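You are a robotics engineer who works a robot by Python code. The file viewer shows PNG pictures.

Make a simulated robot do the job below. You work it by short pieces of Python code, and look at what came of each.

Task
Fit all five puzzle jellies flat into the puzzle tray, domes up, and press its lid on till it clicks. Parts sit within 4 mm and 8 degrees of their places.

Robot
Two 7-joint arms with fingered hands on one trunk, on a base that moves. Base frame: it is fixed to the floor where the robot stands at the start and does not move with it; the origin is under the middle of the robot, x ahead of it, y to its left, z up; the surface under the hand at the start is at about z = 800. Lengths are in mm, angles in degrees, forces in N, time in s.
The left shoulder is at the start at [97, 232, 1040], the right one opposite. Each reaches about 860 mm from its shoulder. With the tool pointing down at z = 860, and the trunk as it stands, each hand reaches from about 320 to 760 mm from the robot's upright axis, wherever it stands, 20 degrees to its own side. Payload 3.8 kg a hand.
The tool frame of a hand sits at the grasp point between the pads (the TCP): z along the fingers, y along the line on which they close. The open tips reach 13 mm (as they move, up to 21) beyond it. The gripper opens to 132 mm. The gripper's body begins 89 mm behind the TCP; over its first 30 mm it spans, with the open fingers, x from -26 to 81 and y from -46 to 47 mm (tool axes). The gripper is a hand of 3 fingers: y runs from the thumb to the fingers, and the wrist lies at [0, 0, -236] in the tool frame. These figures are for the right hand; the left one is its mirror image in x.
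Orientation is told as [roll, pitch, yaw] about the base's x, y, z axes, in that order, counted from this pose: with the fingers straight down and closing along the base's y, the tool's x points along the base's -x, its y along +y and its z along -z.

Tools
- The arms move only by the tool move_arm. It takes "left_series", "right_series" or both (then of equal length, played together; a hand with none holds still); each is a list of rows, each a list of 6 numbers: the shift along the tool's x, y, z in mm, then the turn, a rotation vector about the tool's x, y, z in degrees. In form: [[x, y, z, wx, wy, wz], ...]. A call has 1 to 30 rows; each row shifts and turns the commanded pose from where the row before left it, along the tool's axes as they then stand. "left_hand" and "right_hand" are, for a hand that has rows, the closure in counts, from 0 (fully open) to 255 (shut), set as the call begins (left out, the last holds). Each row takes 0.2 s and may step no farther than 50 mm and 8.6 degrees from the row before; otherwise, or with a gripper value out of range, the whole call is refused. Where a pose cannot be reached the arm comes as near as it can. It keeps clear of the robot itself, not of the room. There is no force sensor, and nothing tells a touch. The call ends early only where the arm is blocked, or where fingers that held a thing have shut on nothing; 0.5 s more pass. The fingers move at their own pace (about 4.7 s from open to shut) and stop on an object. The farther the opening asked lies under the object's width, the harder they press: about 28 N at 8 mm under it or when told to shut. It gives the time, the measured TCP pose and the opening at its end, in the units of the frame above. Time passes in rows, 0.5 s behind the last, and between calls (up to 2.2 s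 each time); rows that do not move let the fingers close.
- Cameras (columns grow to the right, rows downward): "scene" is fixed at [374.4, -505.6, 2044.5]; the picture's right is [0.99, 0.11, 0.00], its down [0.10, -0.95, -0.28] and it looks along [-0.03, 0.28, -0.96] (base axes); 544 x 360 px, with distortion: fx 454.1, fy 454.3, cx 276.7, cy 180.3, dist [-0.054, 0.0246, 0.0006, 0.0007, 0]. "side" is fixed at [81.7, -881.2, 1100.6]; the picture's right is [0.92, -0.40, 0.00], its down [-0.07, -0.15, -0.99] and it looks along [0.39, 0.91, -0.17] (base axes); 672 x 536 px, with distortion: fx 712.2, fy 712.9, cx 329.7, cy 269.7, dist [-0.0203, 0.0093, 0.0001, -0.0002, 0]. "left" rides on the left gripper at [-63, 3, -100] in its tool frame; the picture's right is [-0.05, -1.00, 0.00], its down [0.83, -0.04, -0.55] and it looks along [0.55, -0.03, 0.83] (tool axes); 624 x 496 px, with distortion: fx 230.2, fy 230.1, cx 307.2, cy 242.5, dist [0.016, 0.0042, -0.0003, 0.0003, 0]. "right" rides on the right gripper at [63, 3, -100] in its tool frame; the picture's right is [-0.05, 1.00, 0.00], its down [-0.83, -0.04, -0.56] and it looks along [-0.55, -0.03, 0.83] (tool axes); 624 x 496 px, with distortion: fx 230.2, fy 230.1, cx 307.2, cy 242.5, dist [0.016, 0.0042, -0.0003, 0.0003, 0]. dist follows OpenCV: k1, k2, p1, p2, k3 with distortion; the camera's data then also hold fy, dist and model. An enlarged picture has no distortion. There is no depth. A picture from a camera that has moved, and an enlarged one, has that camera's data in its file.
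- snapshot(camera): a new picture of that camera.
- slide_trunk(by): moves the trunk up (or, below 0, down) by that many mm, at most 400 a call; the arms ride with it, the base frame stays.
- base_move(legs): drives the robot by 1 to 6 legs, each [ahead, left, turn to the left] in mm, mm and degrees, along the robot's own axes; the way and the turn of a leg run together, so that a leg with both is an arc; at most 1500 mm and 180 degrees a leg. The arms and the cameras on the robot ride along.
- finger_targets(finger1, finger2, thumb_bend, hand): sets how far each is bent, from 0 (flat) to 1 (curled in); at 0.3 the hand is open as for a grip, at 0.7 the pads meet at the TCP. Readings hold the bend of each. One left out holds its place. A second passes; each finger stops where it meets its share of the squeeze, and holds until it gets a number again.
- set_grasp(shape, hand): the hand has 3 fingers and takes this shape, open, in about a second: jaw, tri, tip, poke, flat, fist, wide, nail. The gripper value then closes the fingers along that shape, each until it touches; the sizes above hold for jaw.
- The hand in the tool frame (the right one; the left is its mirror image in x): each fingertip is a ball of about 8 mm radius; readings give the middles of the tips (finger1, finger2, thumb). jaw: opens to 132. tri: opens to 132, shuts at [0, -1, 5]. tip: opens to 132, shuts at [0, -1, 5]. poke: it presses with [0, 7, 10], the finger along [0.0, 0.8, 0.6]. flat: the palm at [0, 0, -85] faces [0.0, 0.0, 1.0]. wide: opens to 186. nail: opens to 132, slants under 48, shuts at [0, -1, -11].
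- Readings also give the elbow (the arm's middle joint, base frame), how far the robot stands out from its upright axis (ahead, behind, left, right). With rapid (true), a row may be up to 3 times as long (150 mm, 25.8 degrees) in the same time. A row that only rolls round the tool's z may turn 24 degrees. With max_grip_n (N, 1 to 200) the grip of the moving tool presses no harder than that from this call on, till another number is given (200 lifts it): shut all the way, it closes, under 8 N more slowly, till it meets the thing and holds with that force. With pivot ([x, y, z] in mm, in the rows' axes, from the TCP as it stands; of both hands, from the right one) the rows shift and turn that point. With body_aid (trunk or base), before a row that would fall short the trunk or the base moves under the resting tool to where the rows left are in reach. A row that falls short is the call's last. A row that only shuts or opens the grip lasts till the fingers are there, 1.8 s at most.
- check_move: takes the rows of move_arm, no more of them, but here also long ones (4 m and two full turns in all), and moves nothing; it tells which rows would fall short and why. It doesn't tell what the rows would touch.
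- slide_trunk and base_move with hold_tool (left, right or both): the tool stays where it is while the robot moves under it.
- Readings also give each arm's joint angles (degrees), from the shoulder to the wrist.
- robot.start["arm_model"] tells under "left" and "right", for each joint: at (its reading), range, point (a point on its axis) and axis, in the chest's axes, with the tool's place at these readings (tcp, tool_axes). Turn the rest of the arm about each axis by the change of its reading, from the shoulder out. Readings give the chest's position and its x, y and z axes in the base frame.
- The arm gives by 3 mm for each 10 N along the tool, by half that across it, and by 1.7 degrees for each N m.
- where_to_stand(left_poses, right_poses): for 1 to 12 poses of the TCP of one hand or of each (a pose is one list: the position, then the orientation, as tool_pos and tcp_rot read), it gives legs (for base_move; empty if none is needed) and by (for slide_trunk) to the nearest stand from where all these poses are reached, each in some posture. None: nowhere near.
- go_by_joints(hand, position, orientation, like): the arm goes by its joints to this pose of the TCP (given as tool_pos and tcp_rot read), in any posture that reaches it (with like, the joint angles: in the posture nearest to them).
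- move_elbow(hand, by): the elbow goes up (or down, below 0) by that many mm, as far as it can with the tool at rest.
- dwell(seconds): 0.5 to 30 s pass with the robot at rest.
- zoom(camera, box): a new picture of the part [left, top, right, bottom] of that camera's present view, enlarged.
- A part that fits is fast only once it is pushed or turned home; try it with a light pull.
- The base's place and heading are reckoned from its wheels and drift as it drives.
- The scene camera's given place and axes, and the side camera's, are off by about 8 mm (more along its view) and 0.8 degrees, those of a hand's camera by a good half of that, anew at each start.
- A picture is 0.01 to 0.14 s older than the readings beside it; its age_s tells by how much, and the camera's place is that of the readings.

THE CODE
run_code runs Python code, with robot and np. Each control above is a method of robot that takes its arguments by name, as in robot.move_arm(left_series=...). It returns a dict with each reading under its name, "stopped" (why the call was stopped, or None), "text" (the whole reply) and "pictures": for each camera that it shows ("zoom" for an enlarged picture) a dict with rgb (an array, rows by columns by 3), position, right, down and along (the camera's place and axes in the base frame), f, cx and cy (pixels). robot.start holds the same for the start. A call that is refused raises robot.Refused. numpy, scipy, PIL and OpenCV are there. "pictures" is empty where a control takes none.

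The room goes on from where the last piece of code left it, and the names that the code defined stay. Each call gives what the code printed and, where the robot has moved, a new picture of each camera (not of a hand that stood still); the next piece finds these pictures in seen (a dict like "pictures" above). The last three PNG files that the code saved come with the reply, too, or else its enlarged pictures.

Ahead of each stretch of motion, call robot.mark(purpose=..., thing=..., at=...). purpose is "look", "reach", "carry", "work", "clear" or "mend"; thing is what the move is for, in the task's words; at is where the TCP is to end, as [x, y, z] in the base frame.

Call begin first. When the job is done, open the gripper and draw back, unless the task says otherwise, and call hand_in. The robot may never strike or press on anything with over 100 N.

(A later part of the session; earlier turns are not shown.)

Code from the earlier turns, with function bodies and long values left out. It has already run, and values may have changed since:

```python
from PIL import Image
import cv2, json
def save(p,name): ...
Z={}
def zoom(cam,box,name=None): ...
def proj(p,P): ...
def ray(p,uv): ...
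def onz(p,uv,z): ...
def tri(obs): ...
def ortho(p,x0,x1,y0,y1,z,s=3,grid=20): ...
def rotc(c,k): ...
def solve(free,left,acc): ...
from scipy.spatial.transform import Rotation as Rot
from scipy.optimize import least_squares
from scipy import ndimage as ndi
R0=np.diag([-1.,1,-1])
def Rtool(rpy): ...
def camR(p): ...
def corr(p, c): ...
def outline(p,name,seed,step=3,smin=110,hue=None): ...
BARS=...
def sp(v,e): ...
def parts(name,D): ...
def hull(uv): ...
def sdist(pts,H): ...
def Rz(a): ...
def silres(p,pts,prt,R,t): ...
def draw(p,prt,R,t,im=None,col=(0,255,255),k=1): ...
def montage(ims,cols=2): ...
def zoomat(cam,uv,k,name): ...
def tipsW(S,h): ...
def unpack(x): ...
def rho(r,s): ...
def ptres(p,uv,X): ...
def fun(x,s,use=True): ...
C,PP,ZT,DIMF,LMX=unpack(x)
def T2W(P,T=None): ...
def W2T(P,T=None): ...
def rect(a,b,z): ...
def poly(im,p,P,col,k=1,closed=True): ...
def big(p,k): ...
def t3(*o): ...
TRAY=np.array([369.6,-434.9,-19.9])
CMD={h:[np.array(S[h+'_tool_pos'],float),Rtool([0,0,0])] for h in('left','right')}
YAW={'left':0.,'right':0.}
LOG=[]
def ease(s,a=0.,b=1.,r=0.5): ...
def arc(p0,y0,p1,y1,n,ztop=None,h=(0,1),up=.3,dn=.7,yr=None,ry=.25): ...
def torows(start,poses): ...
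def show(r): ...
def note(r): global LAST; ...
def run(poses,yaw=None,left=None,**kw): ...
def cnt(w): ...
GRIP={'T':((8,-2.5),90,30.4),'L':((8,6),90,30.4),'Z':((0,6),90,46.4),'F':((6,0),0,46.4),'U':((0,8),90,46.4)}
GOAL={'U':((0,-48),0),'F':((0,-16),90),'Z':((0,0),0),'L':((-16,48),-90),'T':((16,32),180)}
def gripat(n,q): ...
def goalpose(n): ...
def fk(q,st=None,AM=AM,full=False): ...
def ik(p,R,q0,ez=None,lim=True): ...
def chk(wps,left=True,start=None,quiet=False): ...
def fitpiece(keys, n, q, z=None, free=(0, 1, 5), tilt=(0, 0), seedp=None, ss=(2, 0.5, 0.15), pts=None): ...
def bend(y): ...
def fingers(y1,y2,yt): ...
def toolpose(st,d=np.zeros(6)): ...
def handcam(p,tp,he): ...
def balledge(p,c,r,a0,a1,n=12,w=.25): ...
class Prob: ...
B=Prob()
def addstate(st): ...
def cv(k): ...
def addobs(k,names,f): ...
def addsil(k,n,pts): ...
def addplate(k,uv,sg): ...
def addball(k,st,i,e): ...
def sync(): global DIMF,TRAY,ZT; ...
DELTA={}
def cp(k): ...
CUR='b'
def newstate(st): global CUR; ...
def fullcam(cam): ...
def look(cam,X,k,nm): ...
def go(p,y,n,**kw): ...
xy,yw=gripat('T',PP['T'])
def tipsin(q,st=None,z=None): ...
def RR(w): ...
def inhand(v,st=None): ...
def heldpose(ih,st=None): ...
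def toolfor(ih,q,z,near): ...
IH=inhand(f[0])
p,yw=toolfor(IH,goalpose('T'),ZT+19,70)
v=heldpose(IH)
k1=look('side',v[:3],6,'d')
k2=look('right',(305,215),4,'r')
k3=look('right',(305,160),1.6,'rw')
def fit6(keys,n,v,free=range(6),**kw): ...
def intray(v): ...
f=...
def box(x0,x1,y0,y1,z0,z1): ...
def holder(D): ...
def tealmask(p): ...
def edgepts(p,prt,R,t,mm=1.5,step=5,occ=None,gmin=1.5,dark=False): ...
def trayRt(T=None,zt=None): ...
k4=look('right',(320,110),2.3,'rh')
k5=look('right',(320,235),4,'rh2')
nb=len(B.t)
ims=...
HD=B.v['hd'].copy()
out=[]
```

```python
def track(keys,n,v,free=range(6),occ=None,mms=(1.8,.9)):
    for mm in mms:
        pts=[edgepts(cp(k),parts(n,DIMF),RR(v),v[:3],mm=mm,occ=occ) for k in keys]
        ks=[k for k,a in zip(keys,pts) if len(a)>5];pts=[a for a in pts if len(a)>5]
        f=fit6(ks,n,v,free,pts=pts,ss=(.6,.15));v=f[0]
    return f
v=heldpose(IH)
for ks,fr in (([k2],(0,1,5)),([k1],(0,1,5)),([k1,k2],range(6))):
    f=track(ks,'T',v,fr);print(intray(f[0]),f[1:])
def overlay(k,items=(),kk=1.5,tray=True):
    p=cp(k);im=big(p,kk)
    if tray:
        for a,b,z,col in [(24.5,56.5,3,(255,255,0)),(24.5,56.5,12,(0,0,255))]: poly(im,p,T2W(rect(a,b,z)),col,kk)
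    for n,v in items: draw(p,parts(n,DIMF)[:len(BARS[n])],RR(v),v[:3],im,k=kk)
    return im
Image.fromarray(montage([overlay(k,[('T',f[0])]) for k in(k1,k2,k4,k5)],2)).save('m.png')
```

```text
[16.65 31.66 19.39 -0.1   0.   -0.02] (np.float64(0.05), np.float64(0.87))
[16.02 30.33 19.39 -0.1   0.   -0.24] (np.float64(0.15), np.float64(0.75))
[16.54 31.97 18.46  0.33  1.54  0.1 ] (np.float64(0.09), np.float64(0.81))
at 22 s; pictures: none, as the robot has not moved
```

View /workdir/runs/start0/m.png

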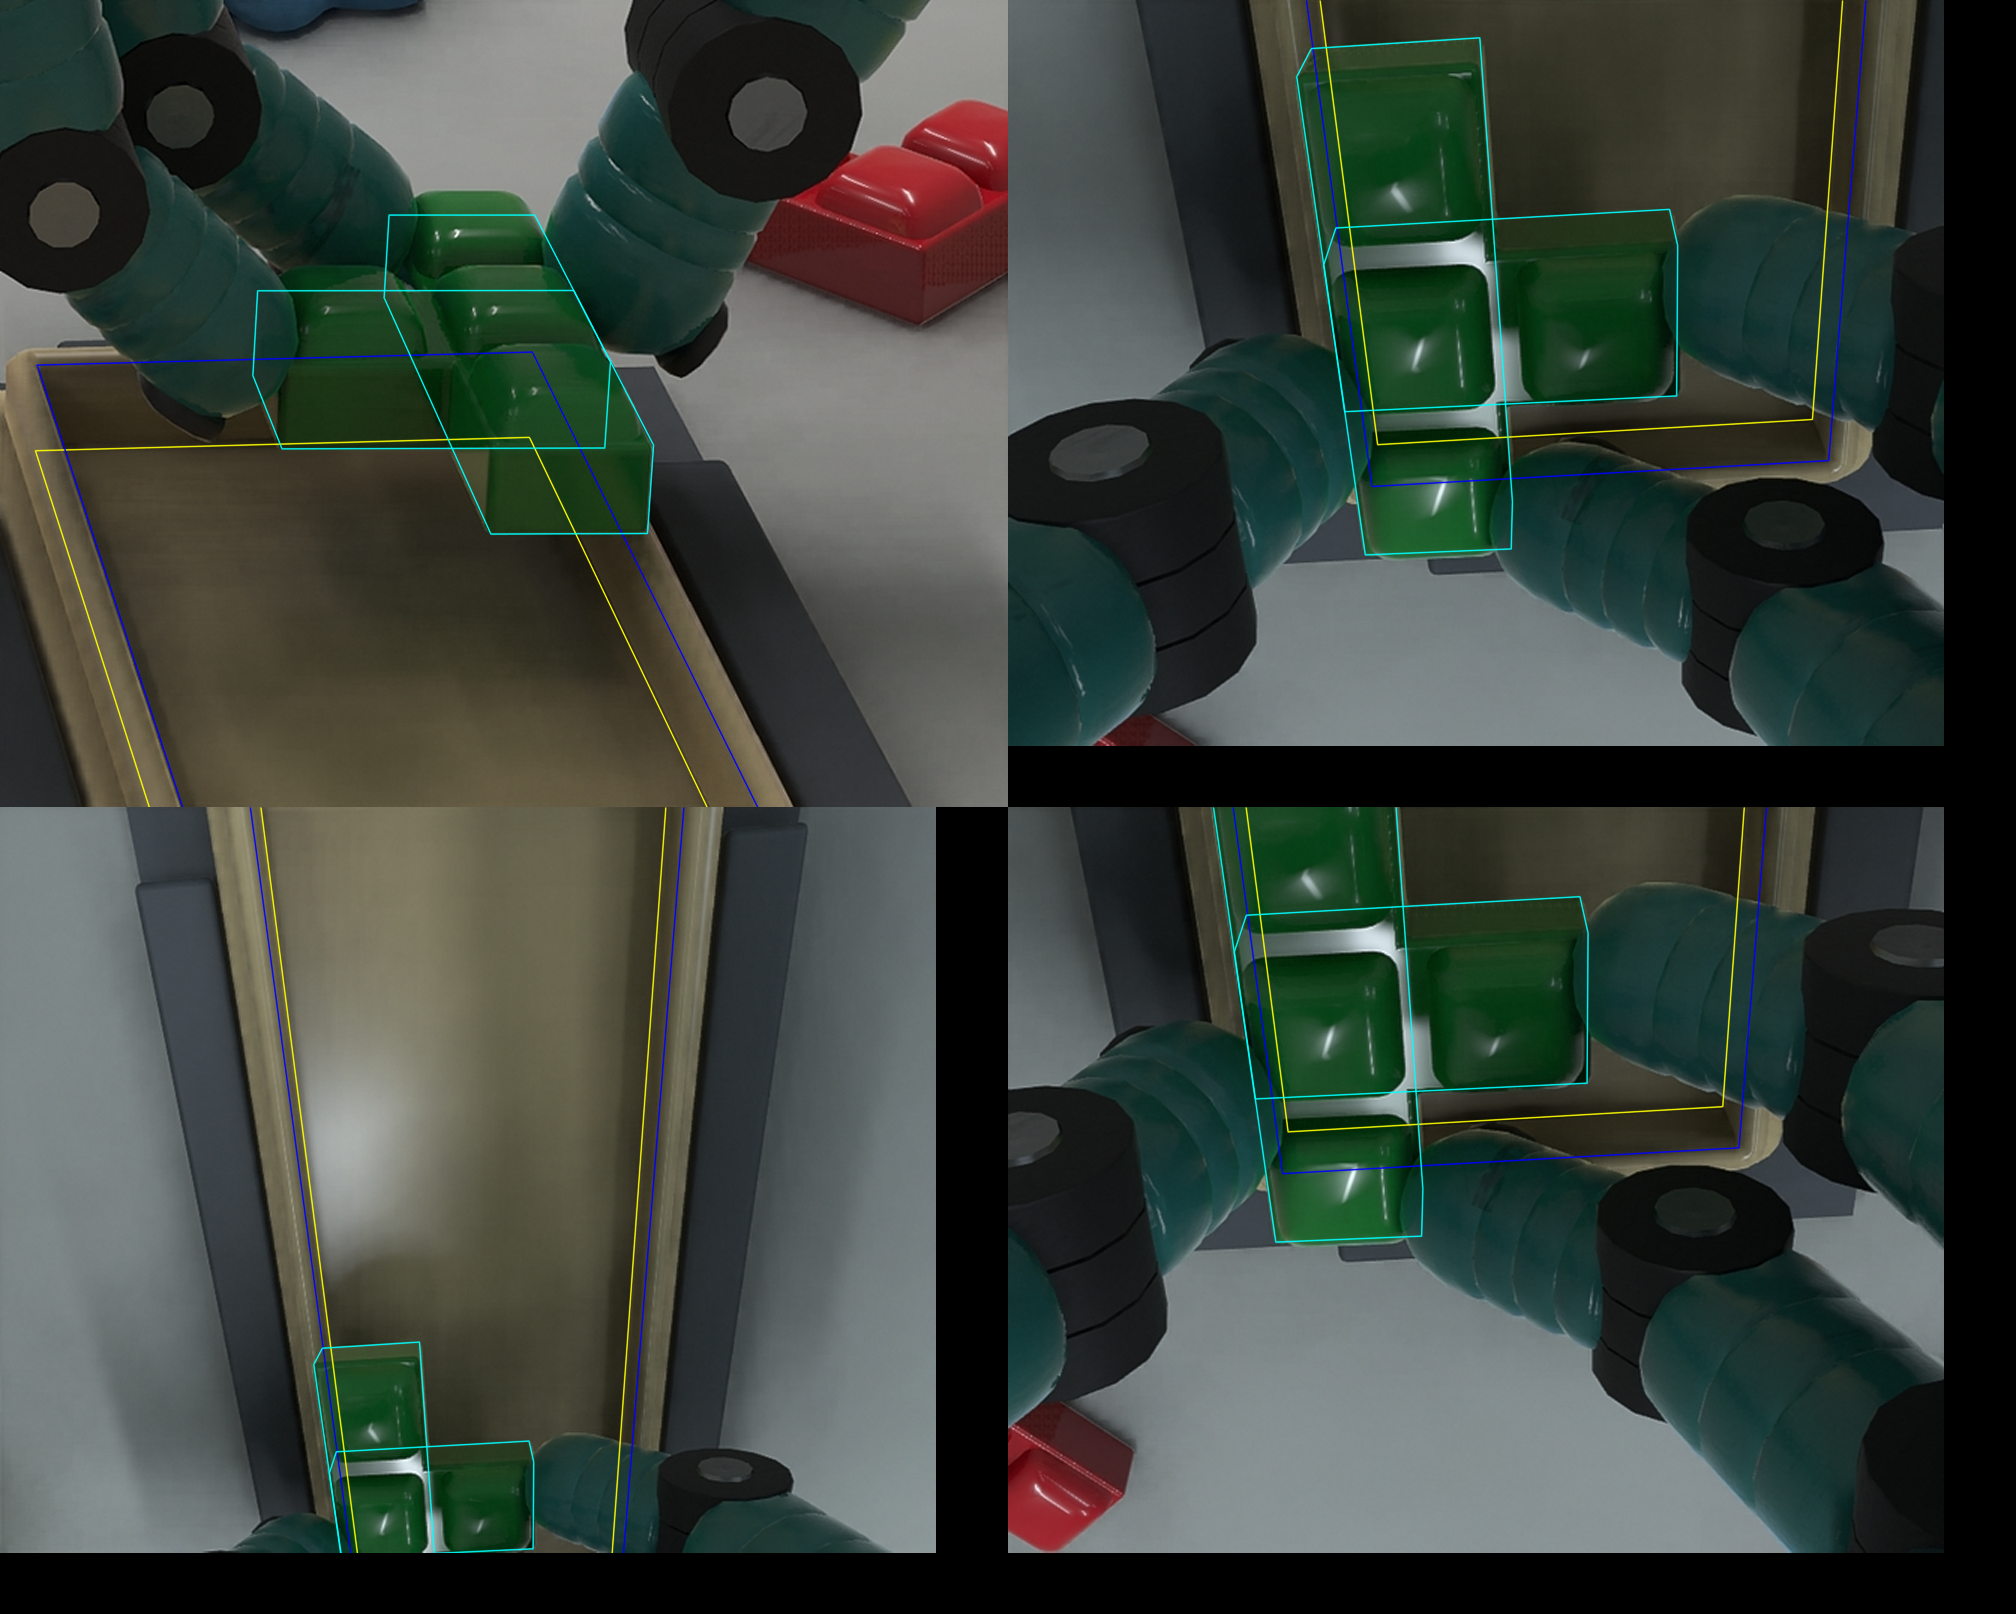

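```python
def nudge(dx,dy,dz,dyaw=0,n=4,**kw): return go(CMD['right'][0]+Rz(TRAY[2])@[dx,dy,dz],YAW['right']+dyaw,n,**kw)
def locate(keys,mms=(2.5,1)):
    d=np.zeros(6)
    for mm in mms:
        DELTA[CUR]=d;E=[edgepts(cp(k),holder(HD),*trayRt(),mm=mm,step=7,dark=True,gmin=3) for k in keys]
        def g(d,s):
            DELTA[CUR]=d
            return np.r_[np.concatenate([.4*rho(silres(cp(k),e,holder(HD),*trayRt()),s) for k,e in zip(keys,E) if len(e)]),d/[.8,.8,.5,.1,.1,.15]]
        for s in(.8,.2): d=least_squares(g,d,args=(s,)).x
    DELTA[CUR]=d;print('tool-cmd',toolpose(CUR,d)[0]-CMD['right'][0],d[3:])
IH=inhand(f[0])
nudge(-.4,0,-8.8)
newstate('f');v=heldpose(IH)
k1=look('side',v[:3],6,'d');k2=look('right',(305,215),4,'r');k4=look('right',(320,110),2.3,'rh');k5=look('right',(320,245),4,'rh2')
locate([k4,k5]);v=heldpose(IH);print(intray(v))
f=track([k1,k2],'T',v);print(intray(f[0]),f[1:])
save(Z[k1],'v1.png');save(Z[k2],'v2.png')
```

```text
t 23.5 stopped None pos [391.9, -400.0, 826.0] rot [0.0, 0.1, 69.3] cmd [ 393.19 -401.72  826.19] 69.13
 open 28.8 tips [[12.0, 23.8, 5.3], [-11.6, 7.8, 5.0], [0.4, -18.5, 4.5]] bend [0.6, 0.7, 0.65] q [110.1, 114.4, -83.2, 124.9, -78.5, 78.4, 55.6] elbow [136.7, -543.1, 1117.2] chest [51.1, -0.2, 1025.6] base [0.4, 0.6, -0.0]
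tool-cmd [-0.35  1.34 -0.03] [ 0.01 -0.01 -0.01]
[15.56 33.54  9.12  0.35  1.54  0.14]
[14.96 33.38  9.39  0.52  1.73  0.13] (np.float64(0.13), np.float64(0.82))
at 24 s; pictures: scene, right, side, v1.png, v2.png
```

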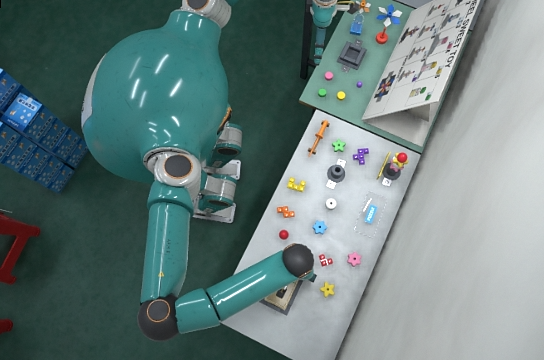

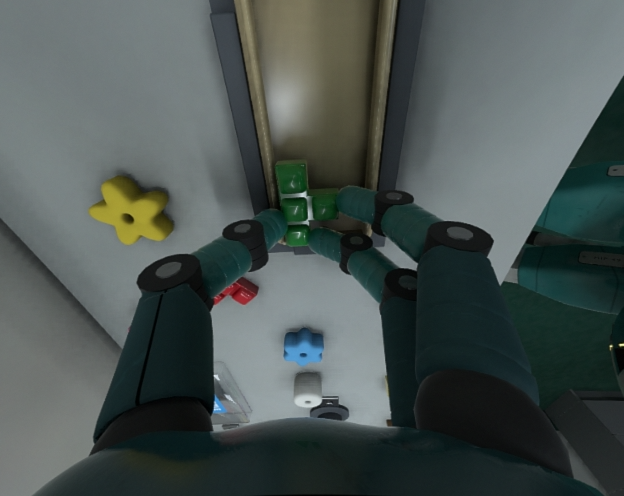

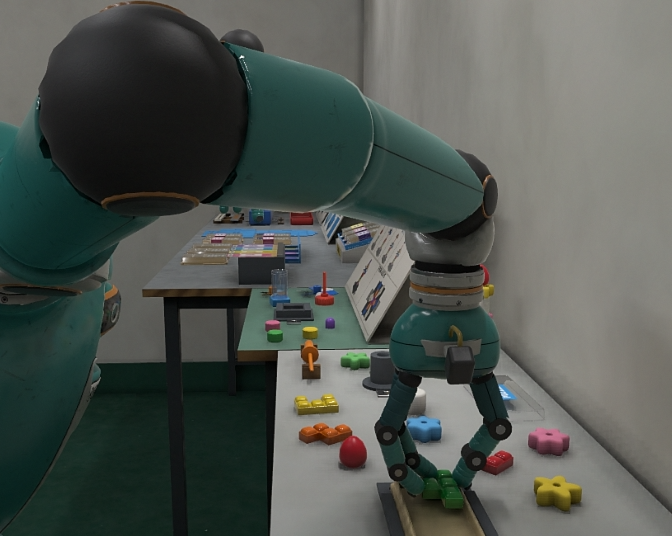

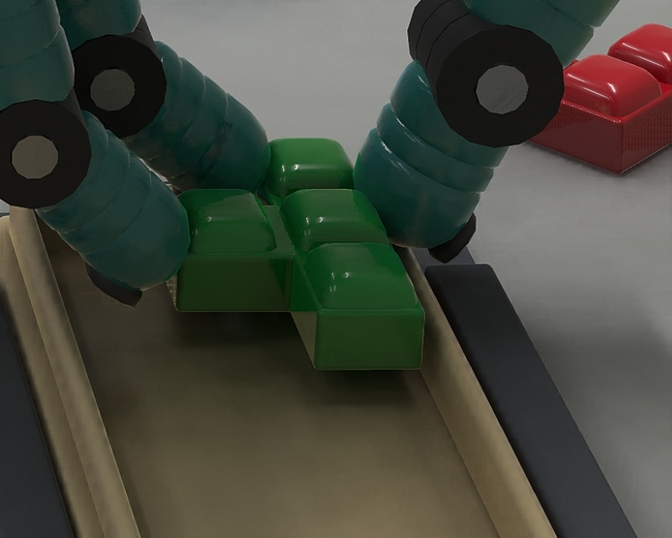

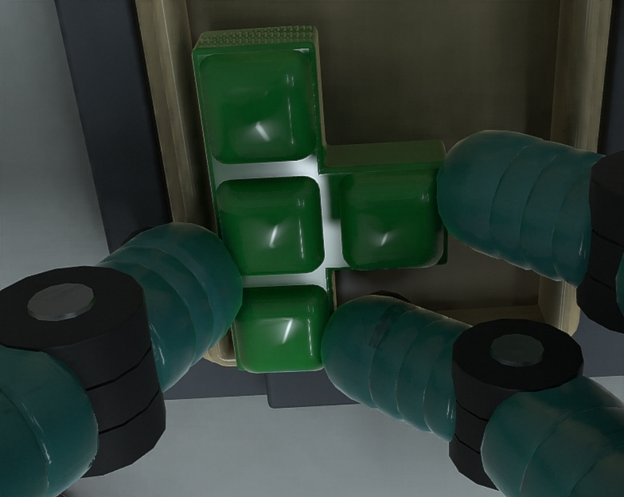

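```python
def measure(n,st,occ=None,rbox=((305,215),4),hold=(((320,110),2.3),((320,245),3.3)),side=True):
    global k1,k2,f
    newstate(st);v=heldpose(IH)
    k1=look('side',v[:3],6,'d');k2=look('right',*rbox,'r');ks=[look('right',a,b,'rh%d'%i) for i,(a,b) in enumerate(hold)]
    locate(ks);v=heldpose(IH);print('pred',intray(v))
    f=track([k2],n,v,(0,1,5),occ=occ);print('hand',intray(f[0]),f[1:])
    if side:
        g=track([k1],n,f[0],(0,1,5),occ=occ);print('side',intray(g[0]),g[1:])
        f=track([k1,k2],n,f[0],occ=occ);print('both',intray(f[0]),f[1:])
    save(Z[k1],'v1.png');save(Z[k2],'v2.png');return f[0]
v=measure('T','f2')
```

```text
tool-cmd [-0.36  1.33 -0.02] [ 0.02 -0.01 -0.01]
pred [15.56 33.52  9.13  0.35  1.54  0.14]
hand [15.11 33.44  9.13  0.35  1.54  0.05] (np.float64(0.13), np.float64(0.81))
side [14.9  33.9   9.13  0.35  1.54  0.27] (np.float64(0.06), np.float64(0.91))
both [14.97 33.35  9.4   0.53  1.72  0.08] (np.float64(0.11), np.float64(0.79))
at 24 s; pictures: v1.png, v2.png
```

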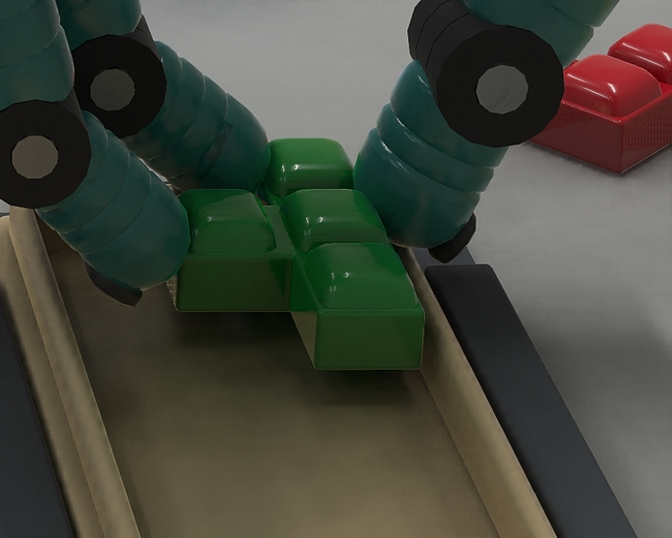

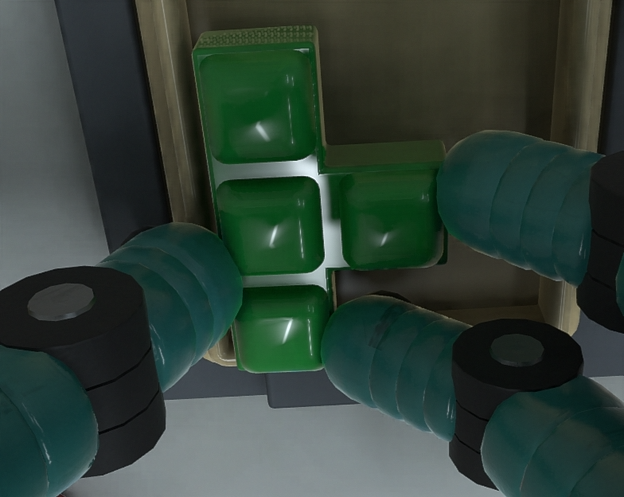

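```python
IH=inhand(v)
nudge(1.5,-.6,0,n=2)
v=measure('T','g')
for r_,c_,R_ in LOG: print(np.array(r_['right_tool_pos'])-c_, fk(r_['right_joint angles'],r_)[0]-c_)
```

```text
t 24.2 stopped None pos [395.2, -402.2, 826.5] rot [0.0, 0.1, 69.3] cmd [ 394.4  -402.8   826.19] 69.13
 open 28.8 tips [[12.0, 23.8, 5.3], [-11.6, 7.8, 5.0], [0.4, -18.5, 4.5]] bend [0.6, 0.7, 0.65] q [110.0, 114.2, -83.2, 124.4, -78.5, 78.4, 55.4] elbow [139.5, -542.9, 1116.1] chest [51.2, -0.2, 1025.6] base [0.4, 0.6, -0.0]
tool-cmd [ 0.31  1.46 -0.13] [ 0.03 -0.02 -0.03]
pred [17.04 33.11  9.29  0.56  1.71  0.06]
hand [17.07 33.08  9.29  0.56  1.71 -0.02] (np.float64(0.09), np.float64(0.77))
side [16.88 33.28  9.29  0.56  1.71  0.44] (np.float64(0.08), np.float64(0.86))
both [17.03 33.07  9.38  0.51  1.52  0.02] (np.float64(0.09), np.float64(0.81))
[0. 0. 0.] [-0.02 -0.15 -0.32]
[ 0.9  0.8 -0.6] [ 0.48 -0.61  0.1 ]
[ 0.9  0.8 -0.8] [ 0.89 -0.61  0.02]
[-0.52  0.63  0.1 ] [-1.22 -0.18  0.73]
[ 0.56  1.14 -0.2 ] [-0.66 -0.07  1.67]
[0.46 1.04 0.  ] [-0.22 -0.4   2.43]
[-0.67 -0.64  1.01] [ 0.14 -0.69 -1.66]
[-1.29  1.72 -0.19] [ 0.09  0.88 -1.12]
[0.8  0.6  0.31] [ 0.82  0.59 -1.43]
at 24 s; pictures: scene, side, v1.png, v2.png
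```

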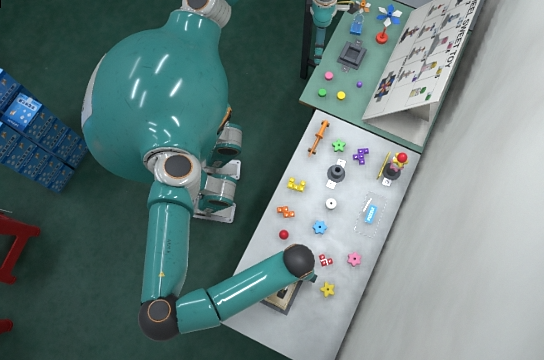

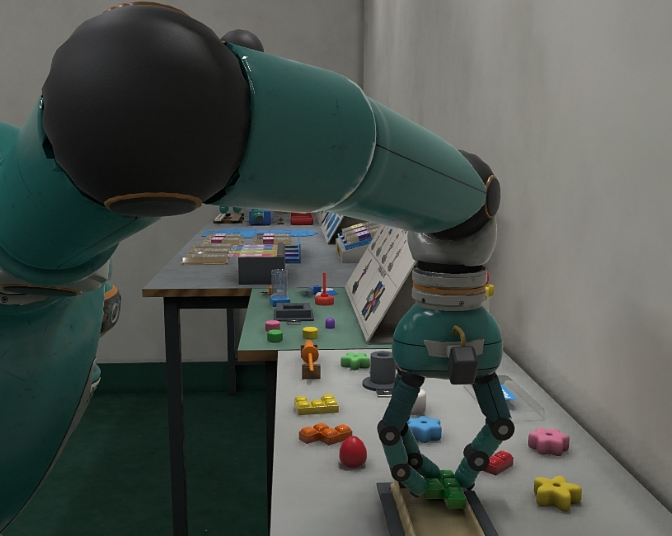

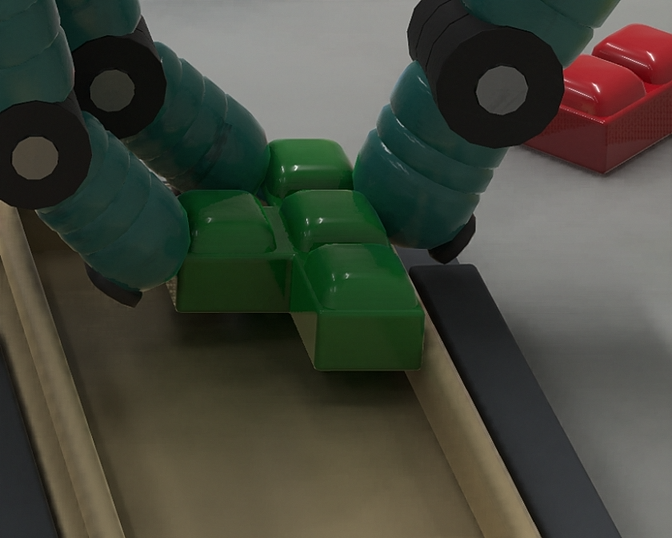

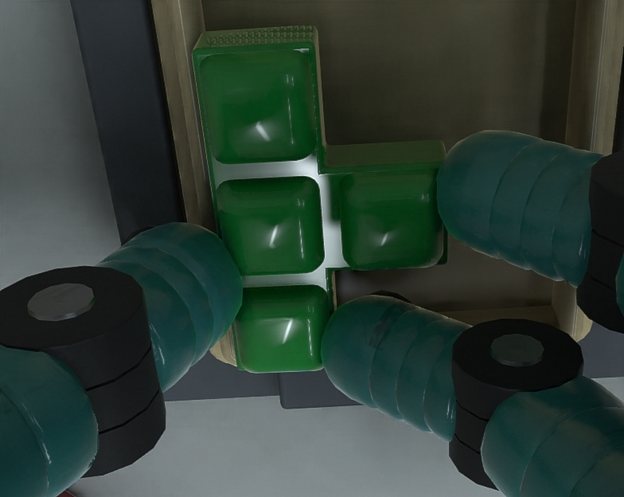

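```python
robot.mark(purpose='clear',thing='green T puzzle jelly',at=[float(a) for a in CMD['right'][0]])
fingers(20.5,4.5,14.5)
PL={}
def settled(n,st,v,occ=None,hold=(((320,110),2.3),((320,245),3.3)),rbox=((305,210),3.5),side=True):
    newstate(st);v=v.copy();v[2]=ZT+3;v[3:5]=0
    k1=look('side',v[:3],6,'d');k2=look('right',*rbox,'r');ks=[look('right',a,b,'rh%d'%i) for i,(a,b) in enumerate(hold)]
    locate(ks);kk=[k1,k2] if side else [k2]
    f=track(kk,n,v,(0,1,5),occ=occ);print('flat',intray(f[0]),f[1:]);PL[n]=f[0]
    g=track(kk,n,f[0],occ=occ);print('free',intray(g[0]),g[1:])
    Image.fromarray(overlay(k1,PL.items(),1,False)).save('v1.png');Image.fromarray(overlay(k2,PL.items(),1,False)).save('v2.png')
settled('T','h',v)
```

```text
t 25.3 stopped None pos [395.1, -402.2, 826.6] rot [-0.1, 0.1, 69.3] cmd [ 394.4  -402.8   826.19] 69.13
 open 40.7 tips [[12.2, 29.0, 4.7], [-12.3, 13.3, 5.0], [-0.5, -24.4, 4.2]] bend [0.57, 0.67, 0.6] q [110.1, 114.2, -83.2, 124.4, -78.5, 78.5, 55.4] elbow [139.5, -542.9, 1116.1] chest [51.1, -0.2, 1025.6] base [0.4, 0.6, -0.0]
tool-cmd [ 0.4   1.45 -0.07] [ 0.02 -0.01 -0.03]
flat [16.11 34.6   3.    0.    0.    0.62] (np.float64(0.16), np.float64(0.66))
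free [16.01 34.52  3.14  0.39  0.29  0.89] (np.float64(0.15), np.float64(0.71))
at 25 s; pictures: scene, right, side, v1.png, v2.png
```

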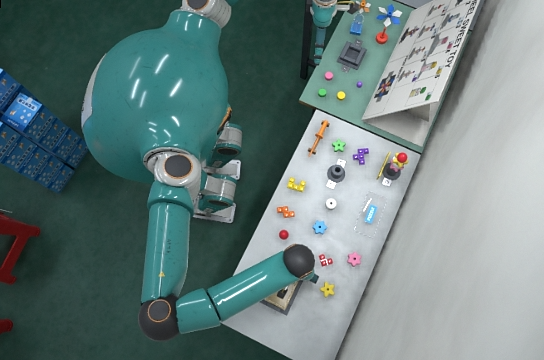

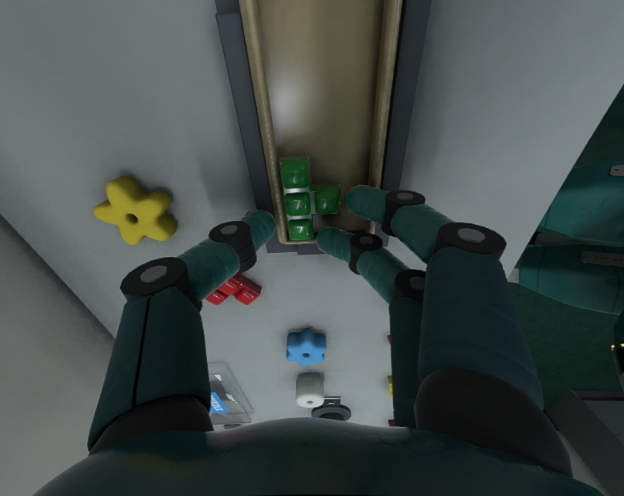

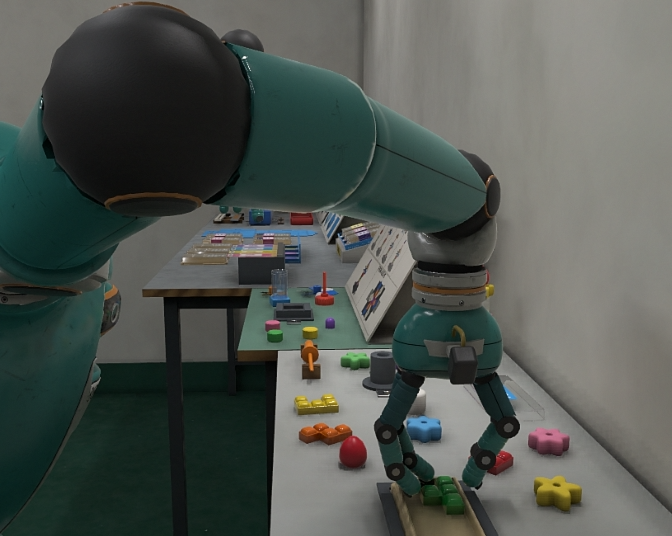

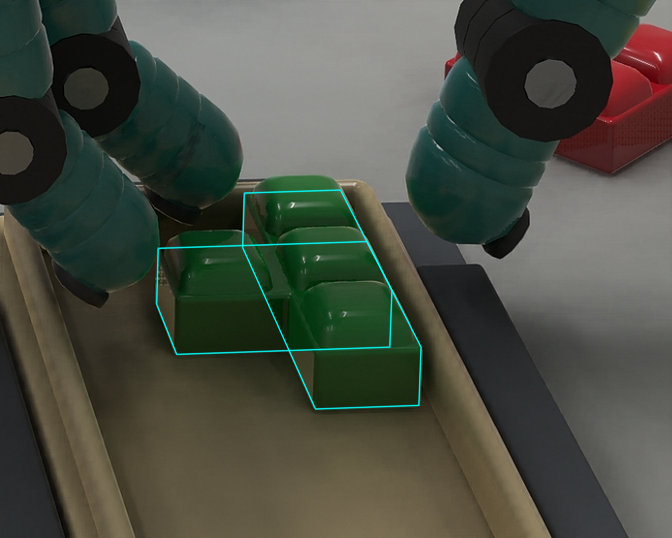

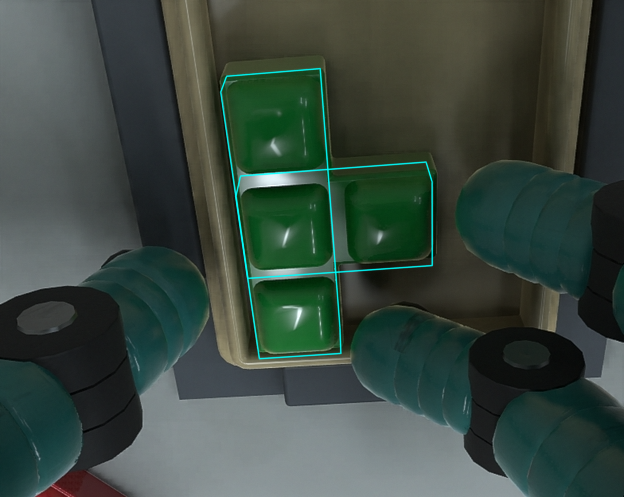

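```python
def trayv(n,dx=0,dy=0,dyaw=0,z=3): return np.r_[T2W([GOAL[n][0][0]+dx,GOAL[n][0][1]+dy,z]),0,0,TRAY[2]+GOAL[n][1]+dyaw]
for dy in(0,.5,1):
    g=track(['h_d','h_r'],'T',trayv('T',-.3,dy,.5),mms=(.8,.6));print(intray(g[0]),g[1:])
g=track(['h_d','h_r'],'T',trayv('T',-.3,.5,.5),(0,1,2,5),mms=(.8,.6));print(intray(g[0]),g[1:]);PL['T']=g[0]
Image.fromarray(overlay('h_r',PL.items(),1,True)).save('v3.png')
GRIP['L']=((8,6),90,30.4)
xy,yw=gripat('L',PP['L']);print(xy,yw)
robot.mark(purpose='reach',thing='red L puzzle jelly',at=[float(xy[0]),float(xy[1]),816])
go(np.r_[xy,833],yw,12,ztop=850,up=.35,dn=.65,h=(.15,.9),right_hand=cnt(38))
def atpiece(n,st,free=(0,1,5)):
    global f
    newstate(st);k1=look('side',np.r_[PP[n][:2],815],6,'d');k2=look('right',(305,205),3.2,'r')
    v=np.r_[PP[n][:2],ZT,0,0,PP[n][2]]
    f=track([k2],n,v,free,mms=(3,1.5,.8));print('piece',f,'\ntips',tipsin(f[0]))
    Image.fromarray(overlay(k2,[(n,f[0])],1,False)).save('v2.png');save(Z[k1],'v1.png');return f[0]
v=atpiece('L','i')
```

```text
[15.76 32.55  3.73  1.11  1.25  0.69] (np.float64(0.12), np.float64(0.8))
[15.68 32.53  3.81  1.22  1.71  0.79] (np.float64(0.12), np.float64(0.78))
[15.65 32.53  3.84  1.29  1.75  0.82] (np.float64(0.12), np.float64(0.78))
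[15.67 32.34  4.23  0.    0.    0.48] (np.float64(0.11), np.float64(0.7))
[ 474.69 -362.77] 111.75190268992476
t 28.0 stopped None pos [474.5, -361.6, 832.3] rot [0.3, 0.0, 111.8] cmd [ 474.69 -362.77  833.  ] 111.75
 open 38.5 tips [[12.6, 26.8, 5.0], [-12.1, 27.3, 5.1], [0.3, -28.5, 3.9]] bend [0.58, 0.59, 0.59] q [109.5, 97.7, -77.5, 110.9, -79.0, 83.7, 16.8] elbow [226.2, -526.1, 1097.1] chest [51.2, -0.2, 1025.5] base [0.4, 0.6, -0.0]
piece (array([ 468.92, -372.21,  800.26,    0.  ,    0.  ,   21.84]), np.float64(0.06), np.float64(0.92)) 
tips [[-17.83  -5.37  27.46]
 [-18.3   19.33  27.36]
 [ 37.49   6.87  28.41]]
at 28 s; pictures: scene, right, side, v3.png, v2.png, v1.png
```

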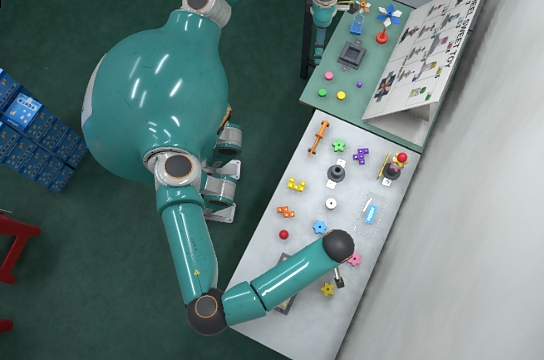

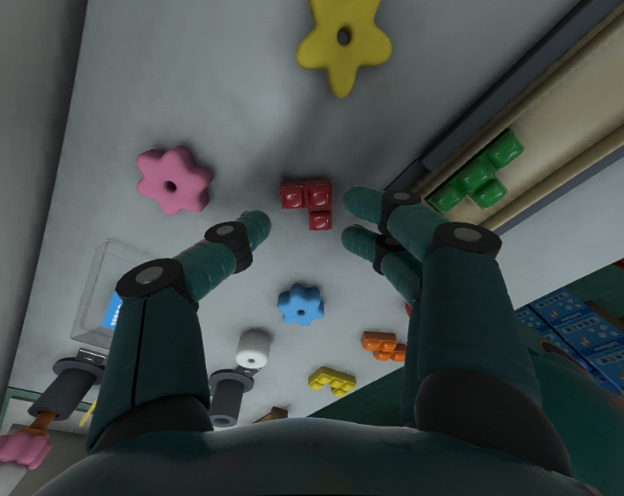

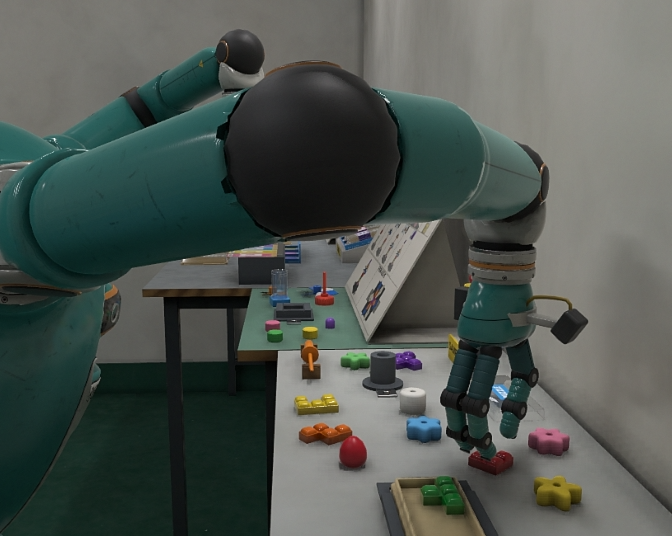

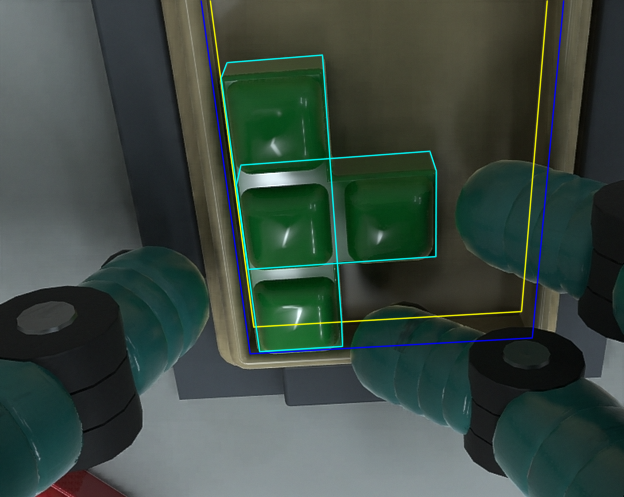

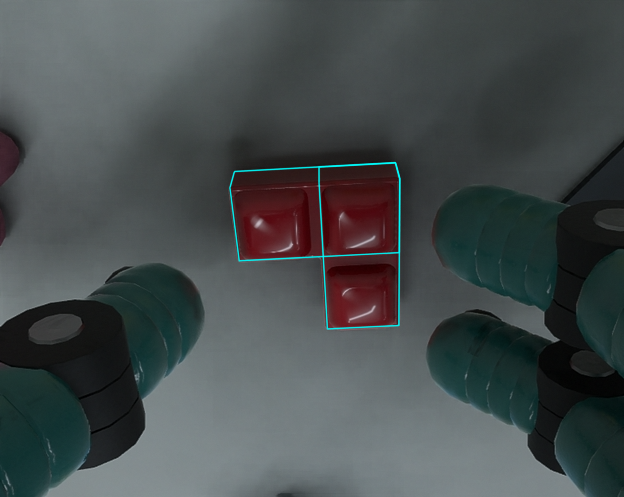

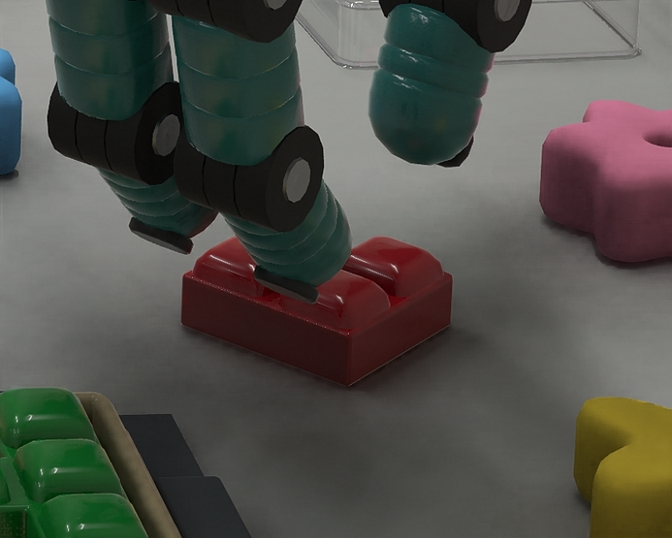

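```python
kT=look('side',PL['T'][:3],6,'dT');kT2=look('right',PL['T'][:3]+[0,0,8],3.5,'rT')
def descend(n,v,z=816.0,rows=5):
    xy,yw=gripat(n,v[[0,1,5]]);p,R=toolpose(CUR,DELTA.get(CUR,np.zeros(6)));Q=R@R0;y0=np.degrees(np.arctan2(Q[1,0],Q[0,0]))
    go(np.r_[CMD['right'][0][:2]+xy-p[:2],z],YAW['right']+(yw-y0+180)%360-180,rows)
descend('L',v)
v=atpiece('L','j');print(track([CUR+'_r',CUR+'_d'],'L',v,(0,1,2,5)))
```

```text
t 29.3 stopped None pos [475.4, -364.0, 814.8] rot [0.2, 0.0, 111.7] cmd [ 474.21 -364.25  816.  ] 111.82
 open 38.5 tips [[12.6, 26.8, 5.0], [-12.1, 27.3, 5.1], [0.3, -28.5, 3.9]] bend [0.58, 0.59, 0.59] q [107.5, 97.3, -78.2, 111.2, -80.4, 81.2, 16.9] elbow [226.8, -522.7, 1095.4] chest [51.1, -0.2, 1025.6] base [0.4, 0.6, -0.0]
piece (array([ 469.27, -372.66,  800.26,    0.  ,    0.  ,   21.92]), np.float64(0.09), np.float64(0.83)) 
tips [[-18.52  -6.67  10.19]
 [-18.95  18.03  10.09]
 [ 36.81   5.47  11.19]]
(array([ 469.52, -373.12,  801.53,    0.  ,    0.  ,   21.85]), np.float64(0.05), np.float64(0.74))
at 29 s; pictures: scene, right, side, v2.png, v1.png
```

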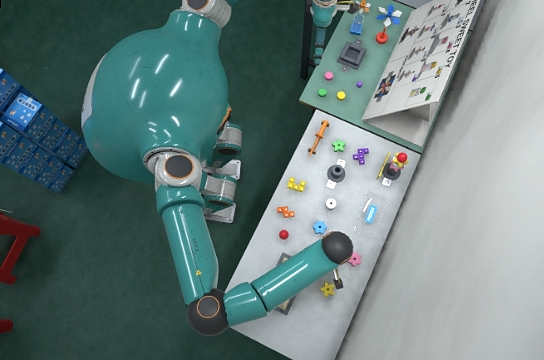

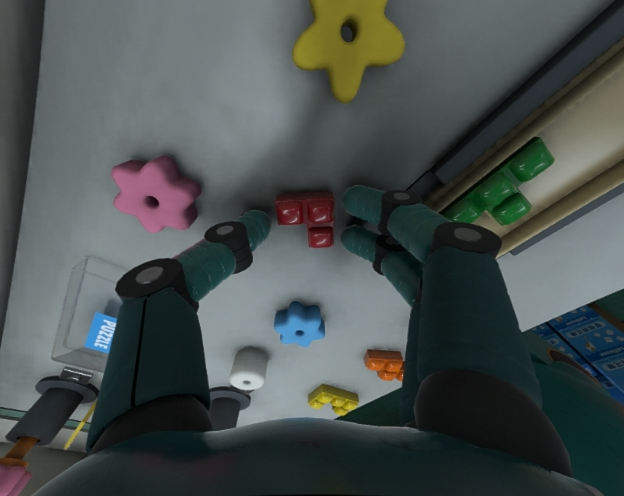

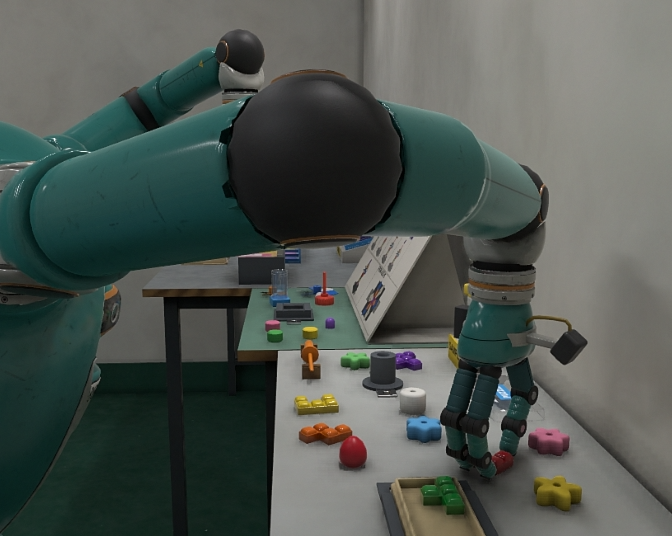

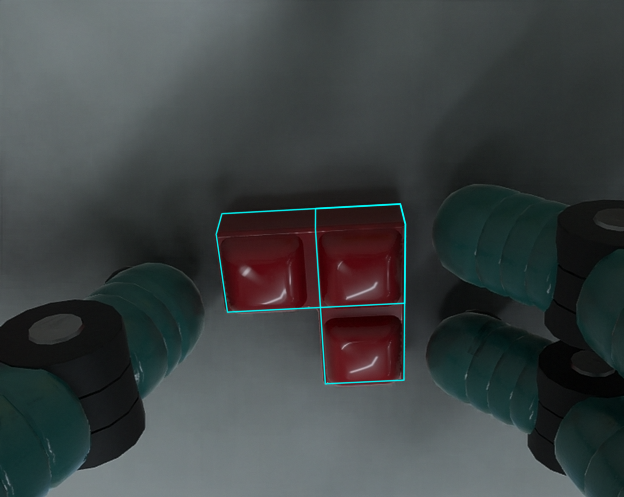

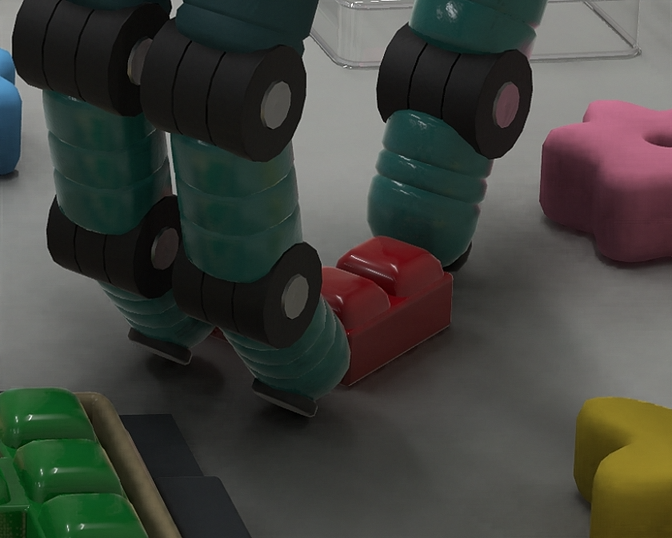

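```python
run([tuple(CMD['right'])],YAW['right'],right_hand=cnt(20))
v=atpiece('L','k');print(track([CUR+'_r'],'L',v))
```

```text
t 30.6 stopped None pos [475.5, -363.8, 815.1] rot [0.2, 0.0, 111.7] cmd [ 474.21 -364.25  816.  ] 111.82
 open 27.8 tips [[12.6, 22.0, 5.0], [-12.1, 21.8, 5.6], [-0.7, -20.8, 4.5]] bend [0.62, 0.61, 0.62] q [107.5, 97.4, -78.2, 111.2, -80.4, 81.2, 16.9] elbow [226.8, -522.7, 1095.4] chest [51.1, -0.2, 1025.6] base [0.4, 0.6, -0.0]
piece (array([ 469.06, -372.83,  800.26,    0.  ,    0.  ,   22.39]), np.float64(0.04), np.float64(0.78)) 
tips [[-13.43  -6.42  10.33]
 [-12.96  18.28   9.73]
 [ 29.51   6.41  10.75]]
(array([ 469.2 , -372.96,  800.62,    0.6 ,   -1.33,   21.88]), np.float64(0.06), np.float64(0.79))
at 31 s; pictures: scene, right, side, v2.png, v1.png
```

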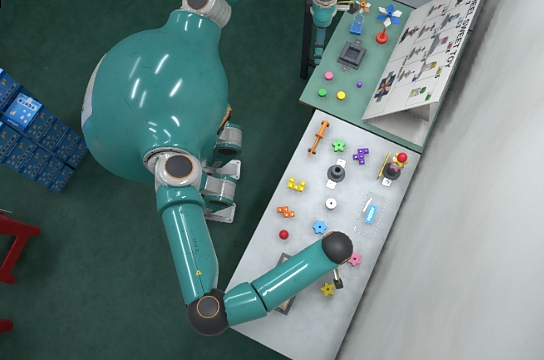

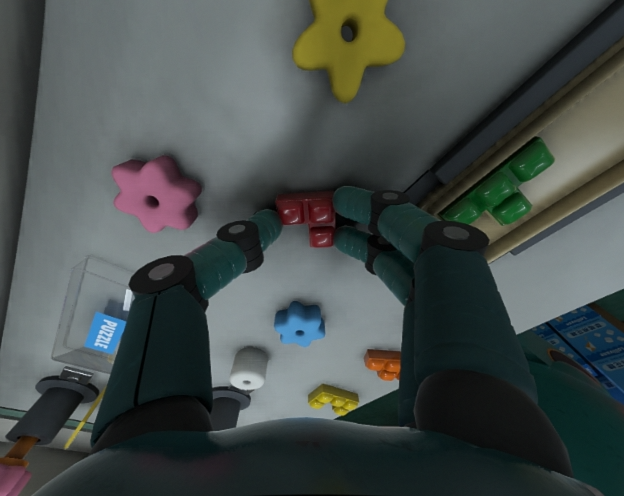

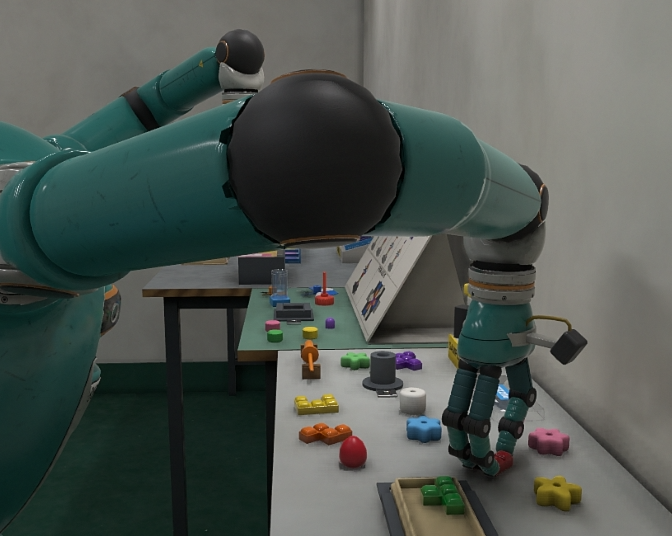

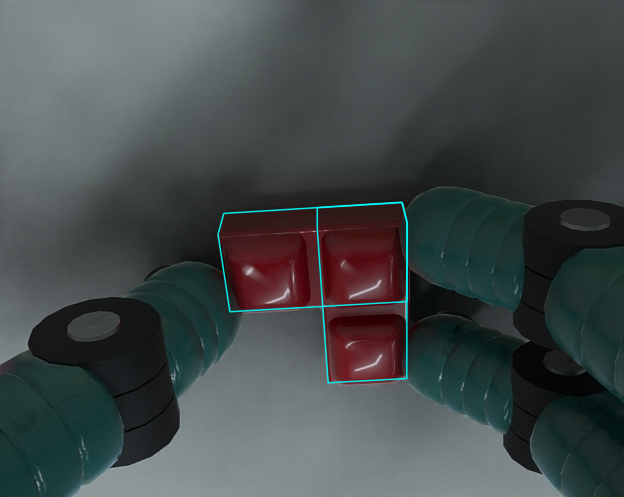

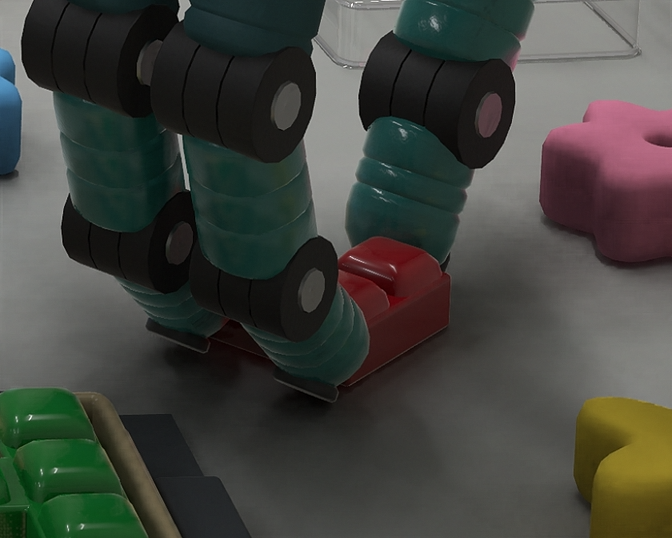

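```python
IH=inhand(v)
p,yw=toolfor(IH,goalpose('L'),ZT+17,-20);print(p,yw)
robot.mark(purpose='carry',thing='red L puzzle jelly',at=[float(p[0]),float(p[1]),float(p[2]-7)])
go(p,yw,23,ztop=852,up=.25,dn=.72,h=(.12,.85),yr=(.06,.92),ry=.2)
def occs(*ns): return [q@RR(PL[n]).T+PL[n][:3] for n in ns for q in parts(n,DIMF)]
HL=(((310,165),2.6),((300,270),2.6),((170,180),2.6))
v=measure('L','l',hold=HL)
Image.fromarray(montage([overlay(k,[('L',v),('T',PL['T'])],1) for k in(k1,k2)],2)).save('v3.png')
```

```text
[ 373.59 -394.63  832.57] -20.635495560829682
t 31.9 stopped stopped in row 5 (right hand): the held thing left the tool; the commanded pose is now the measured one pos [472.2, -365.2, 848.1] rot [-0.1, 0.1, 99.4] cmd [ 373.59 -394.63  832.57] -20.64
 open 19.6 tips [[12.1, 18.3, 4.8], [-11.9, 17.9, 5.3], [0.3, -19.4, 4.2]] bend [0.64, 0.64, 0.64] q [113.0, 99.0, -79.3, 111.2, -77.7, 84.9, 28.5] elbow [219.8, -524.2, 1106.2] chest [50.9, -0.2, 1026.0] base [0.4, 0.6, -0.0]
t: 31.9
left_tool_pos: [399.2, 200.4, 998.7]
left_tcp_rot: [0.0, 0.0, 0.0]
left_opening: 131.9
left_shape: jaw
left_bend: [0.3, 0.3, 0.3]
left_fingertips: [[-11.5, 73.5, 4.4], [12.1, 74.7, 4.9], [0.5, -75.0, 4.1]]
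left_joint angles: [135.2, 82.6, -68.1, 119.9, -59.2, 102.7, -17.5]
left_elbow: [290.2, 465.4, 1153.9]
right_tool_pos: [472.2, -365.2, 848.1]
right_tcp_rot: [-0.1, 0.1, 99.4]
right_opening: 19.6
right_shape: jaw
right_bend: [0.64, 0.64, 0.64]
right_fingertips: [[12.1, 18.3, 4.8], [-11.9, 17.9, 5.3], [0.3, -19.4, 4.2]]
right_joint angles: [113.0, 99.0, -79.3, 111.2, -77.7, 84.9, 28.5]
right_elbow: [219.8, -524.2, 1106.2]
right joints allow a turn about the tool's z of: [140.0, -200.0]
trunk travel left (down, up): [-327.0, 155.0]
robot x, y, heading: [0.4, 0.6, -0.0]
stands out: [534.0, 283.0, 530.0, 600.0]
chest position: [50.9, -0.2, 1026.0]
chest axes: [[0.859, 0.0, -0.5119], [0.0, 1.0, 0.0], [0.5119, 0.0, 0.859]]
stopped in row 5 (right hand): the held thing left the tool; the commanded pose is now the measured one
tool-cmd [49.37 15.21  7.84] [ 0.01  0.   -0.01]
pred [ 20.65  69.67  24.83  -0.1   -0.14 -29.99]
hand [ 20.41  72.27  24.83  -0.1   -0.14 -31.96] (np.float64(0.35), np.float64(0.37))
side [ 19.02  75.03  24.83  -0.1   -0.14 -33.55] (np.float64(0.23), np.float64(0.64))
both [ 18.31  71.11  28.01 -12.47  18.02 -26.23] (np.float64(0.39), np.float64(0.38))
at 32 s; pictures: scene, right, side, v1.png, v2.png, v3.png
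```

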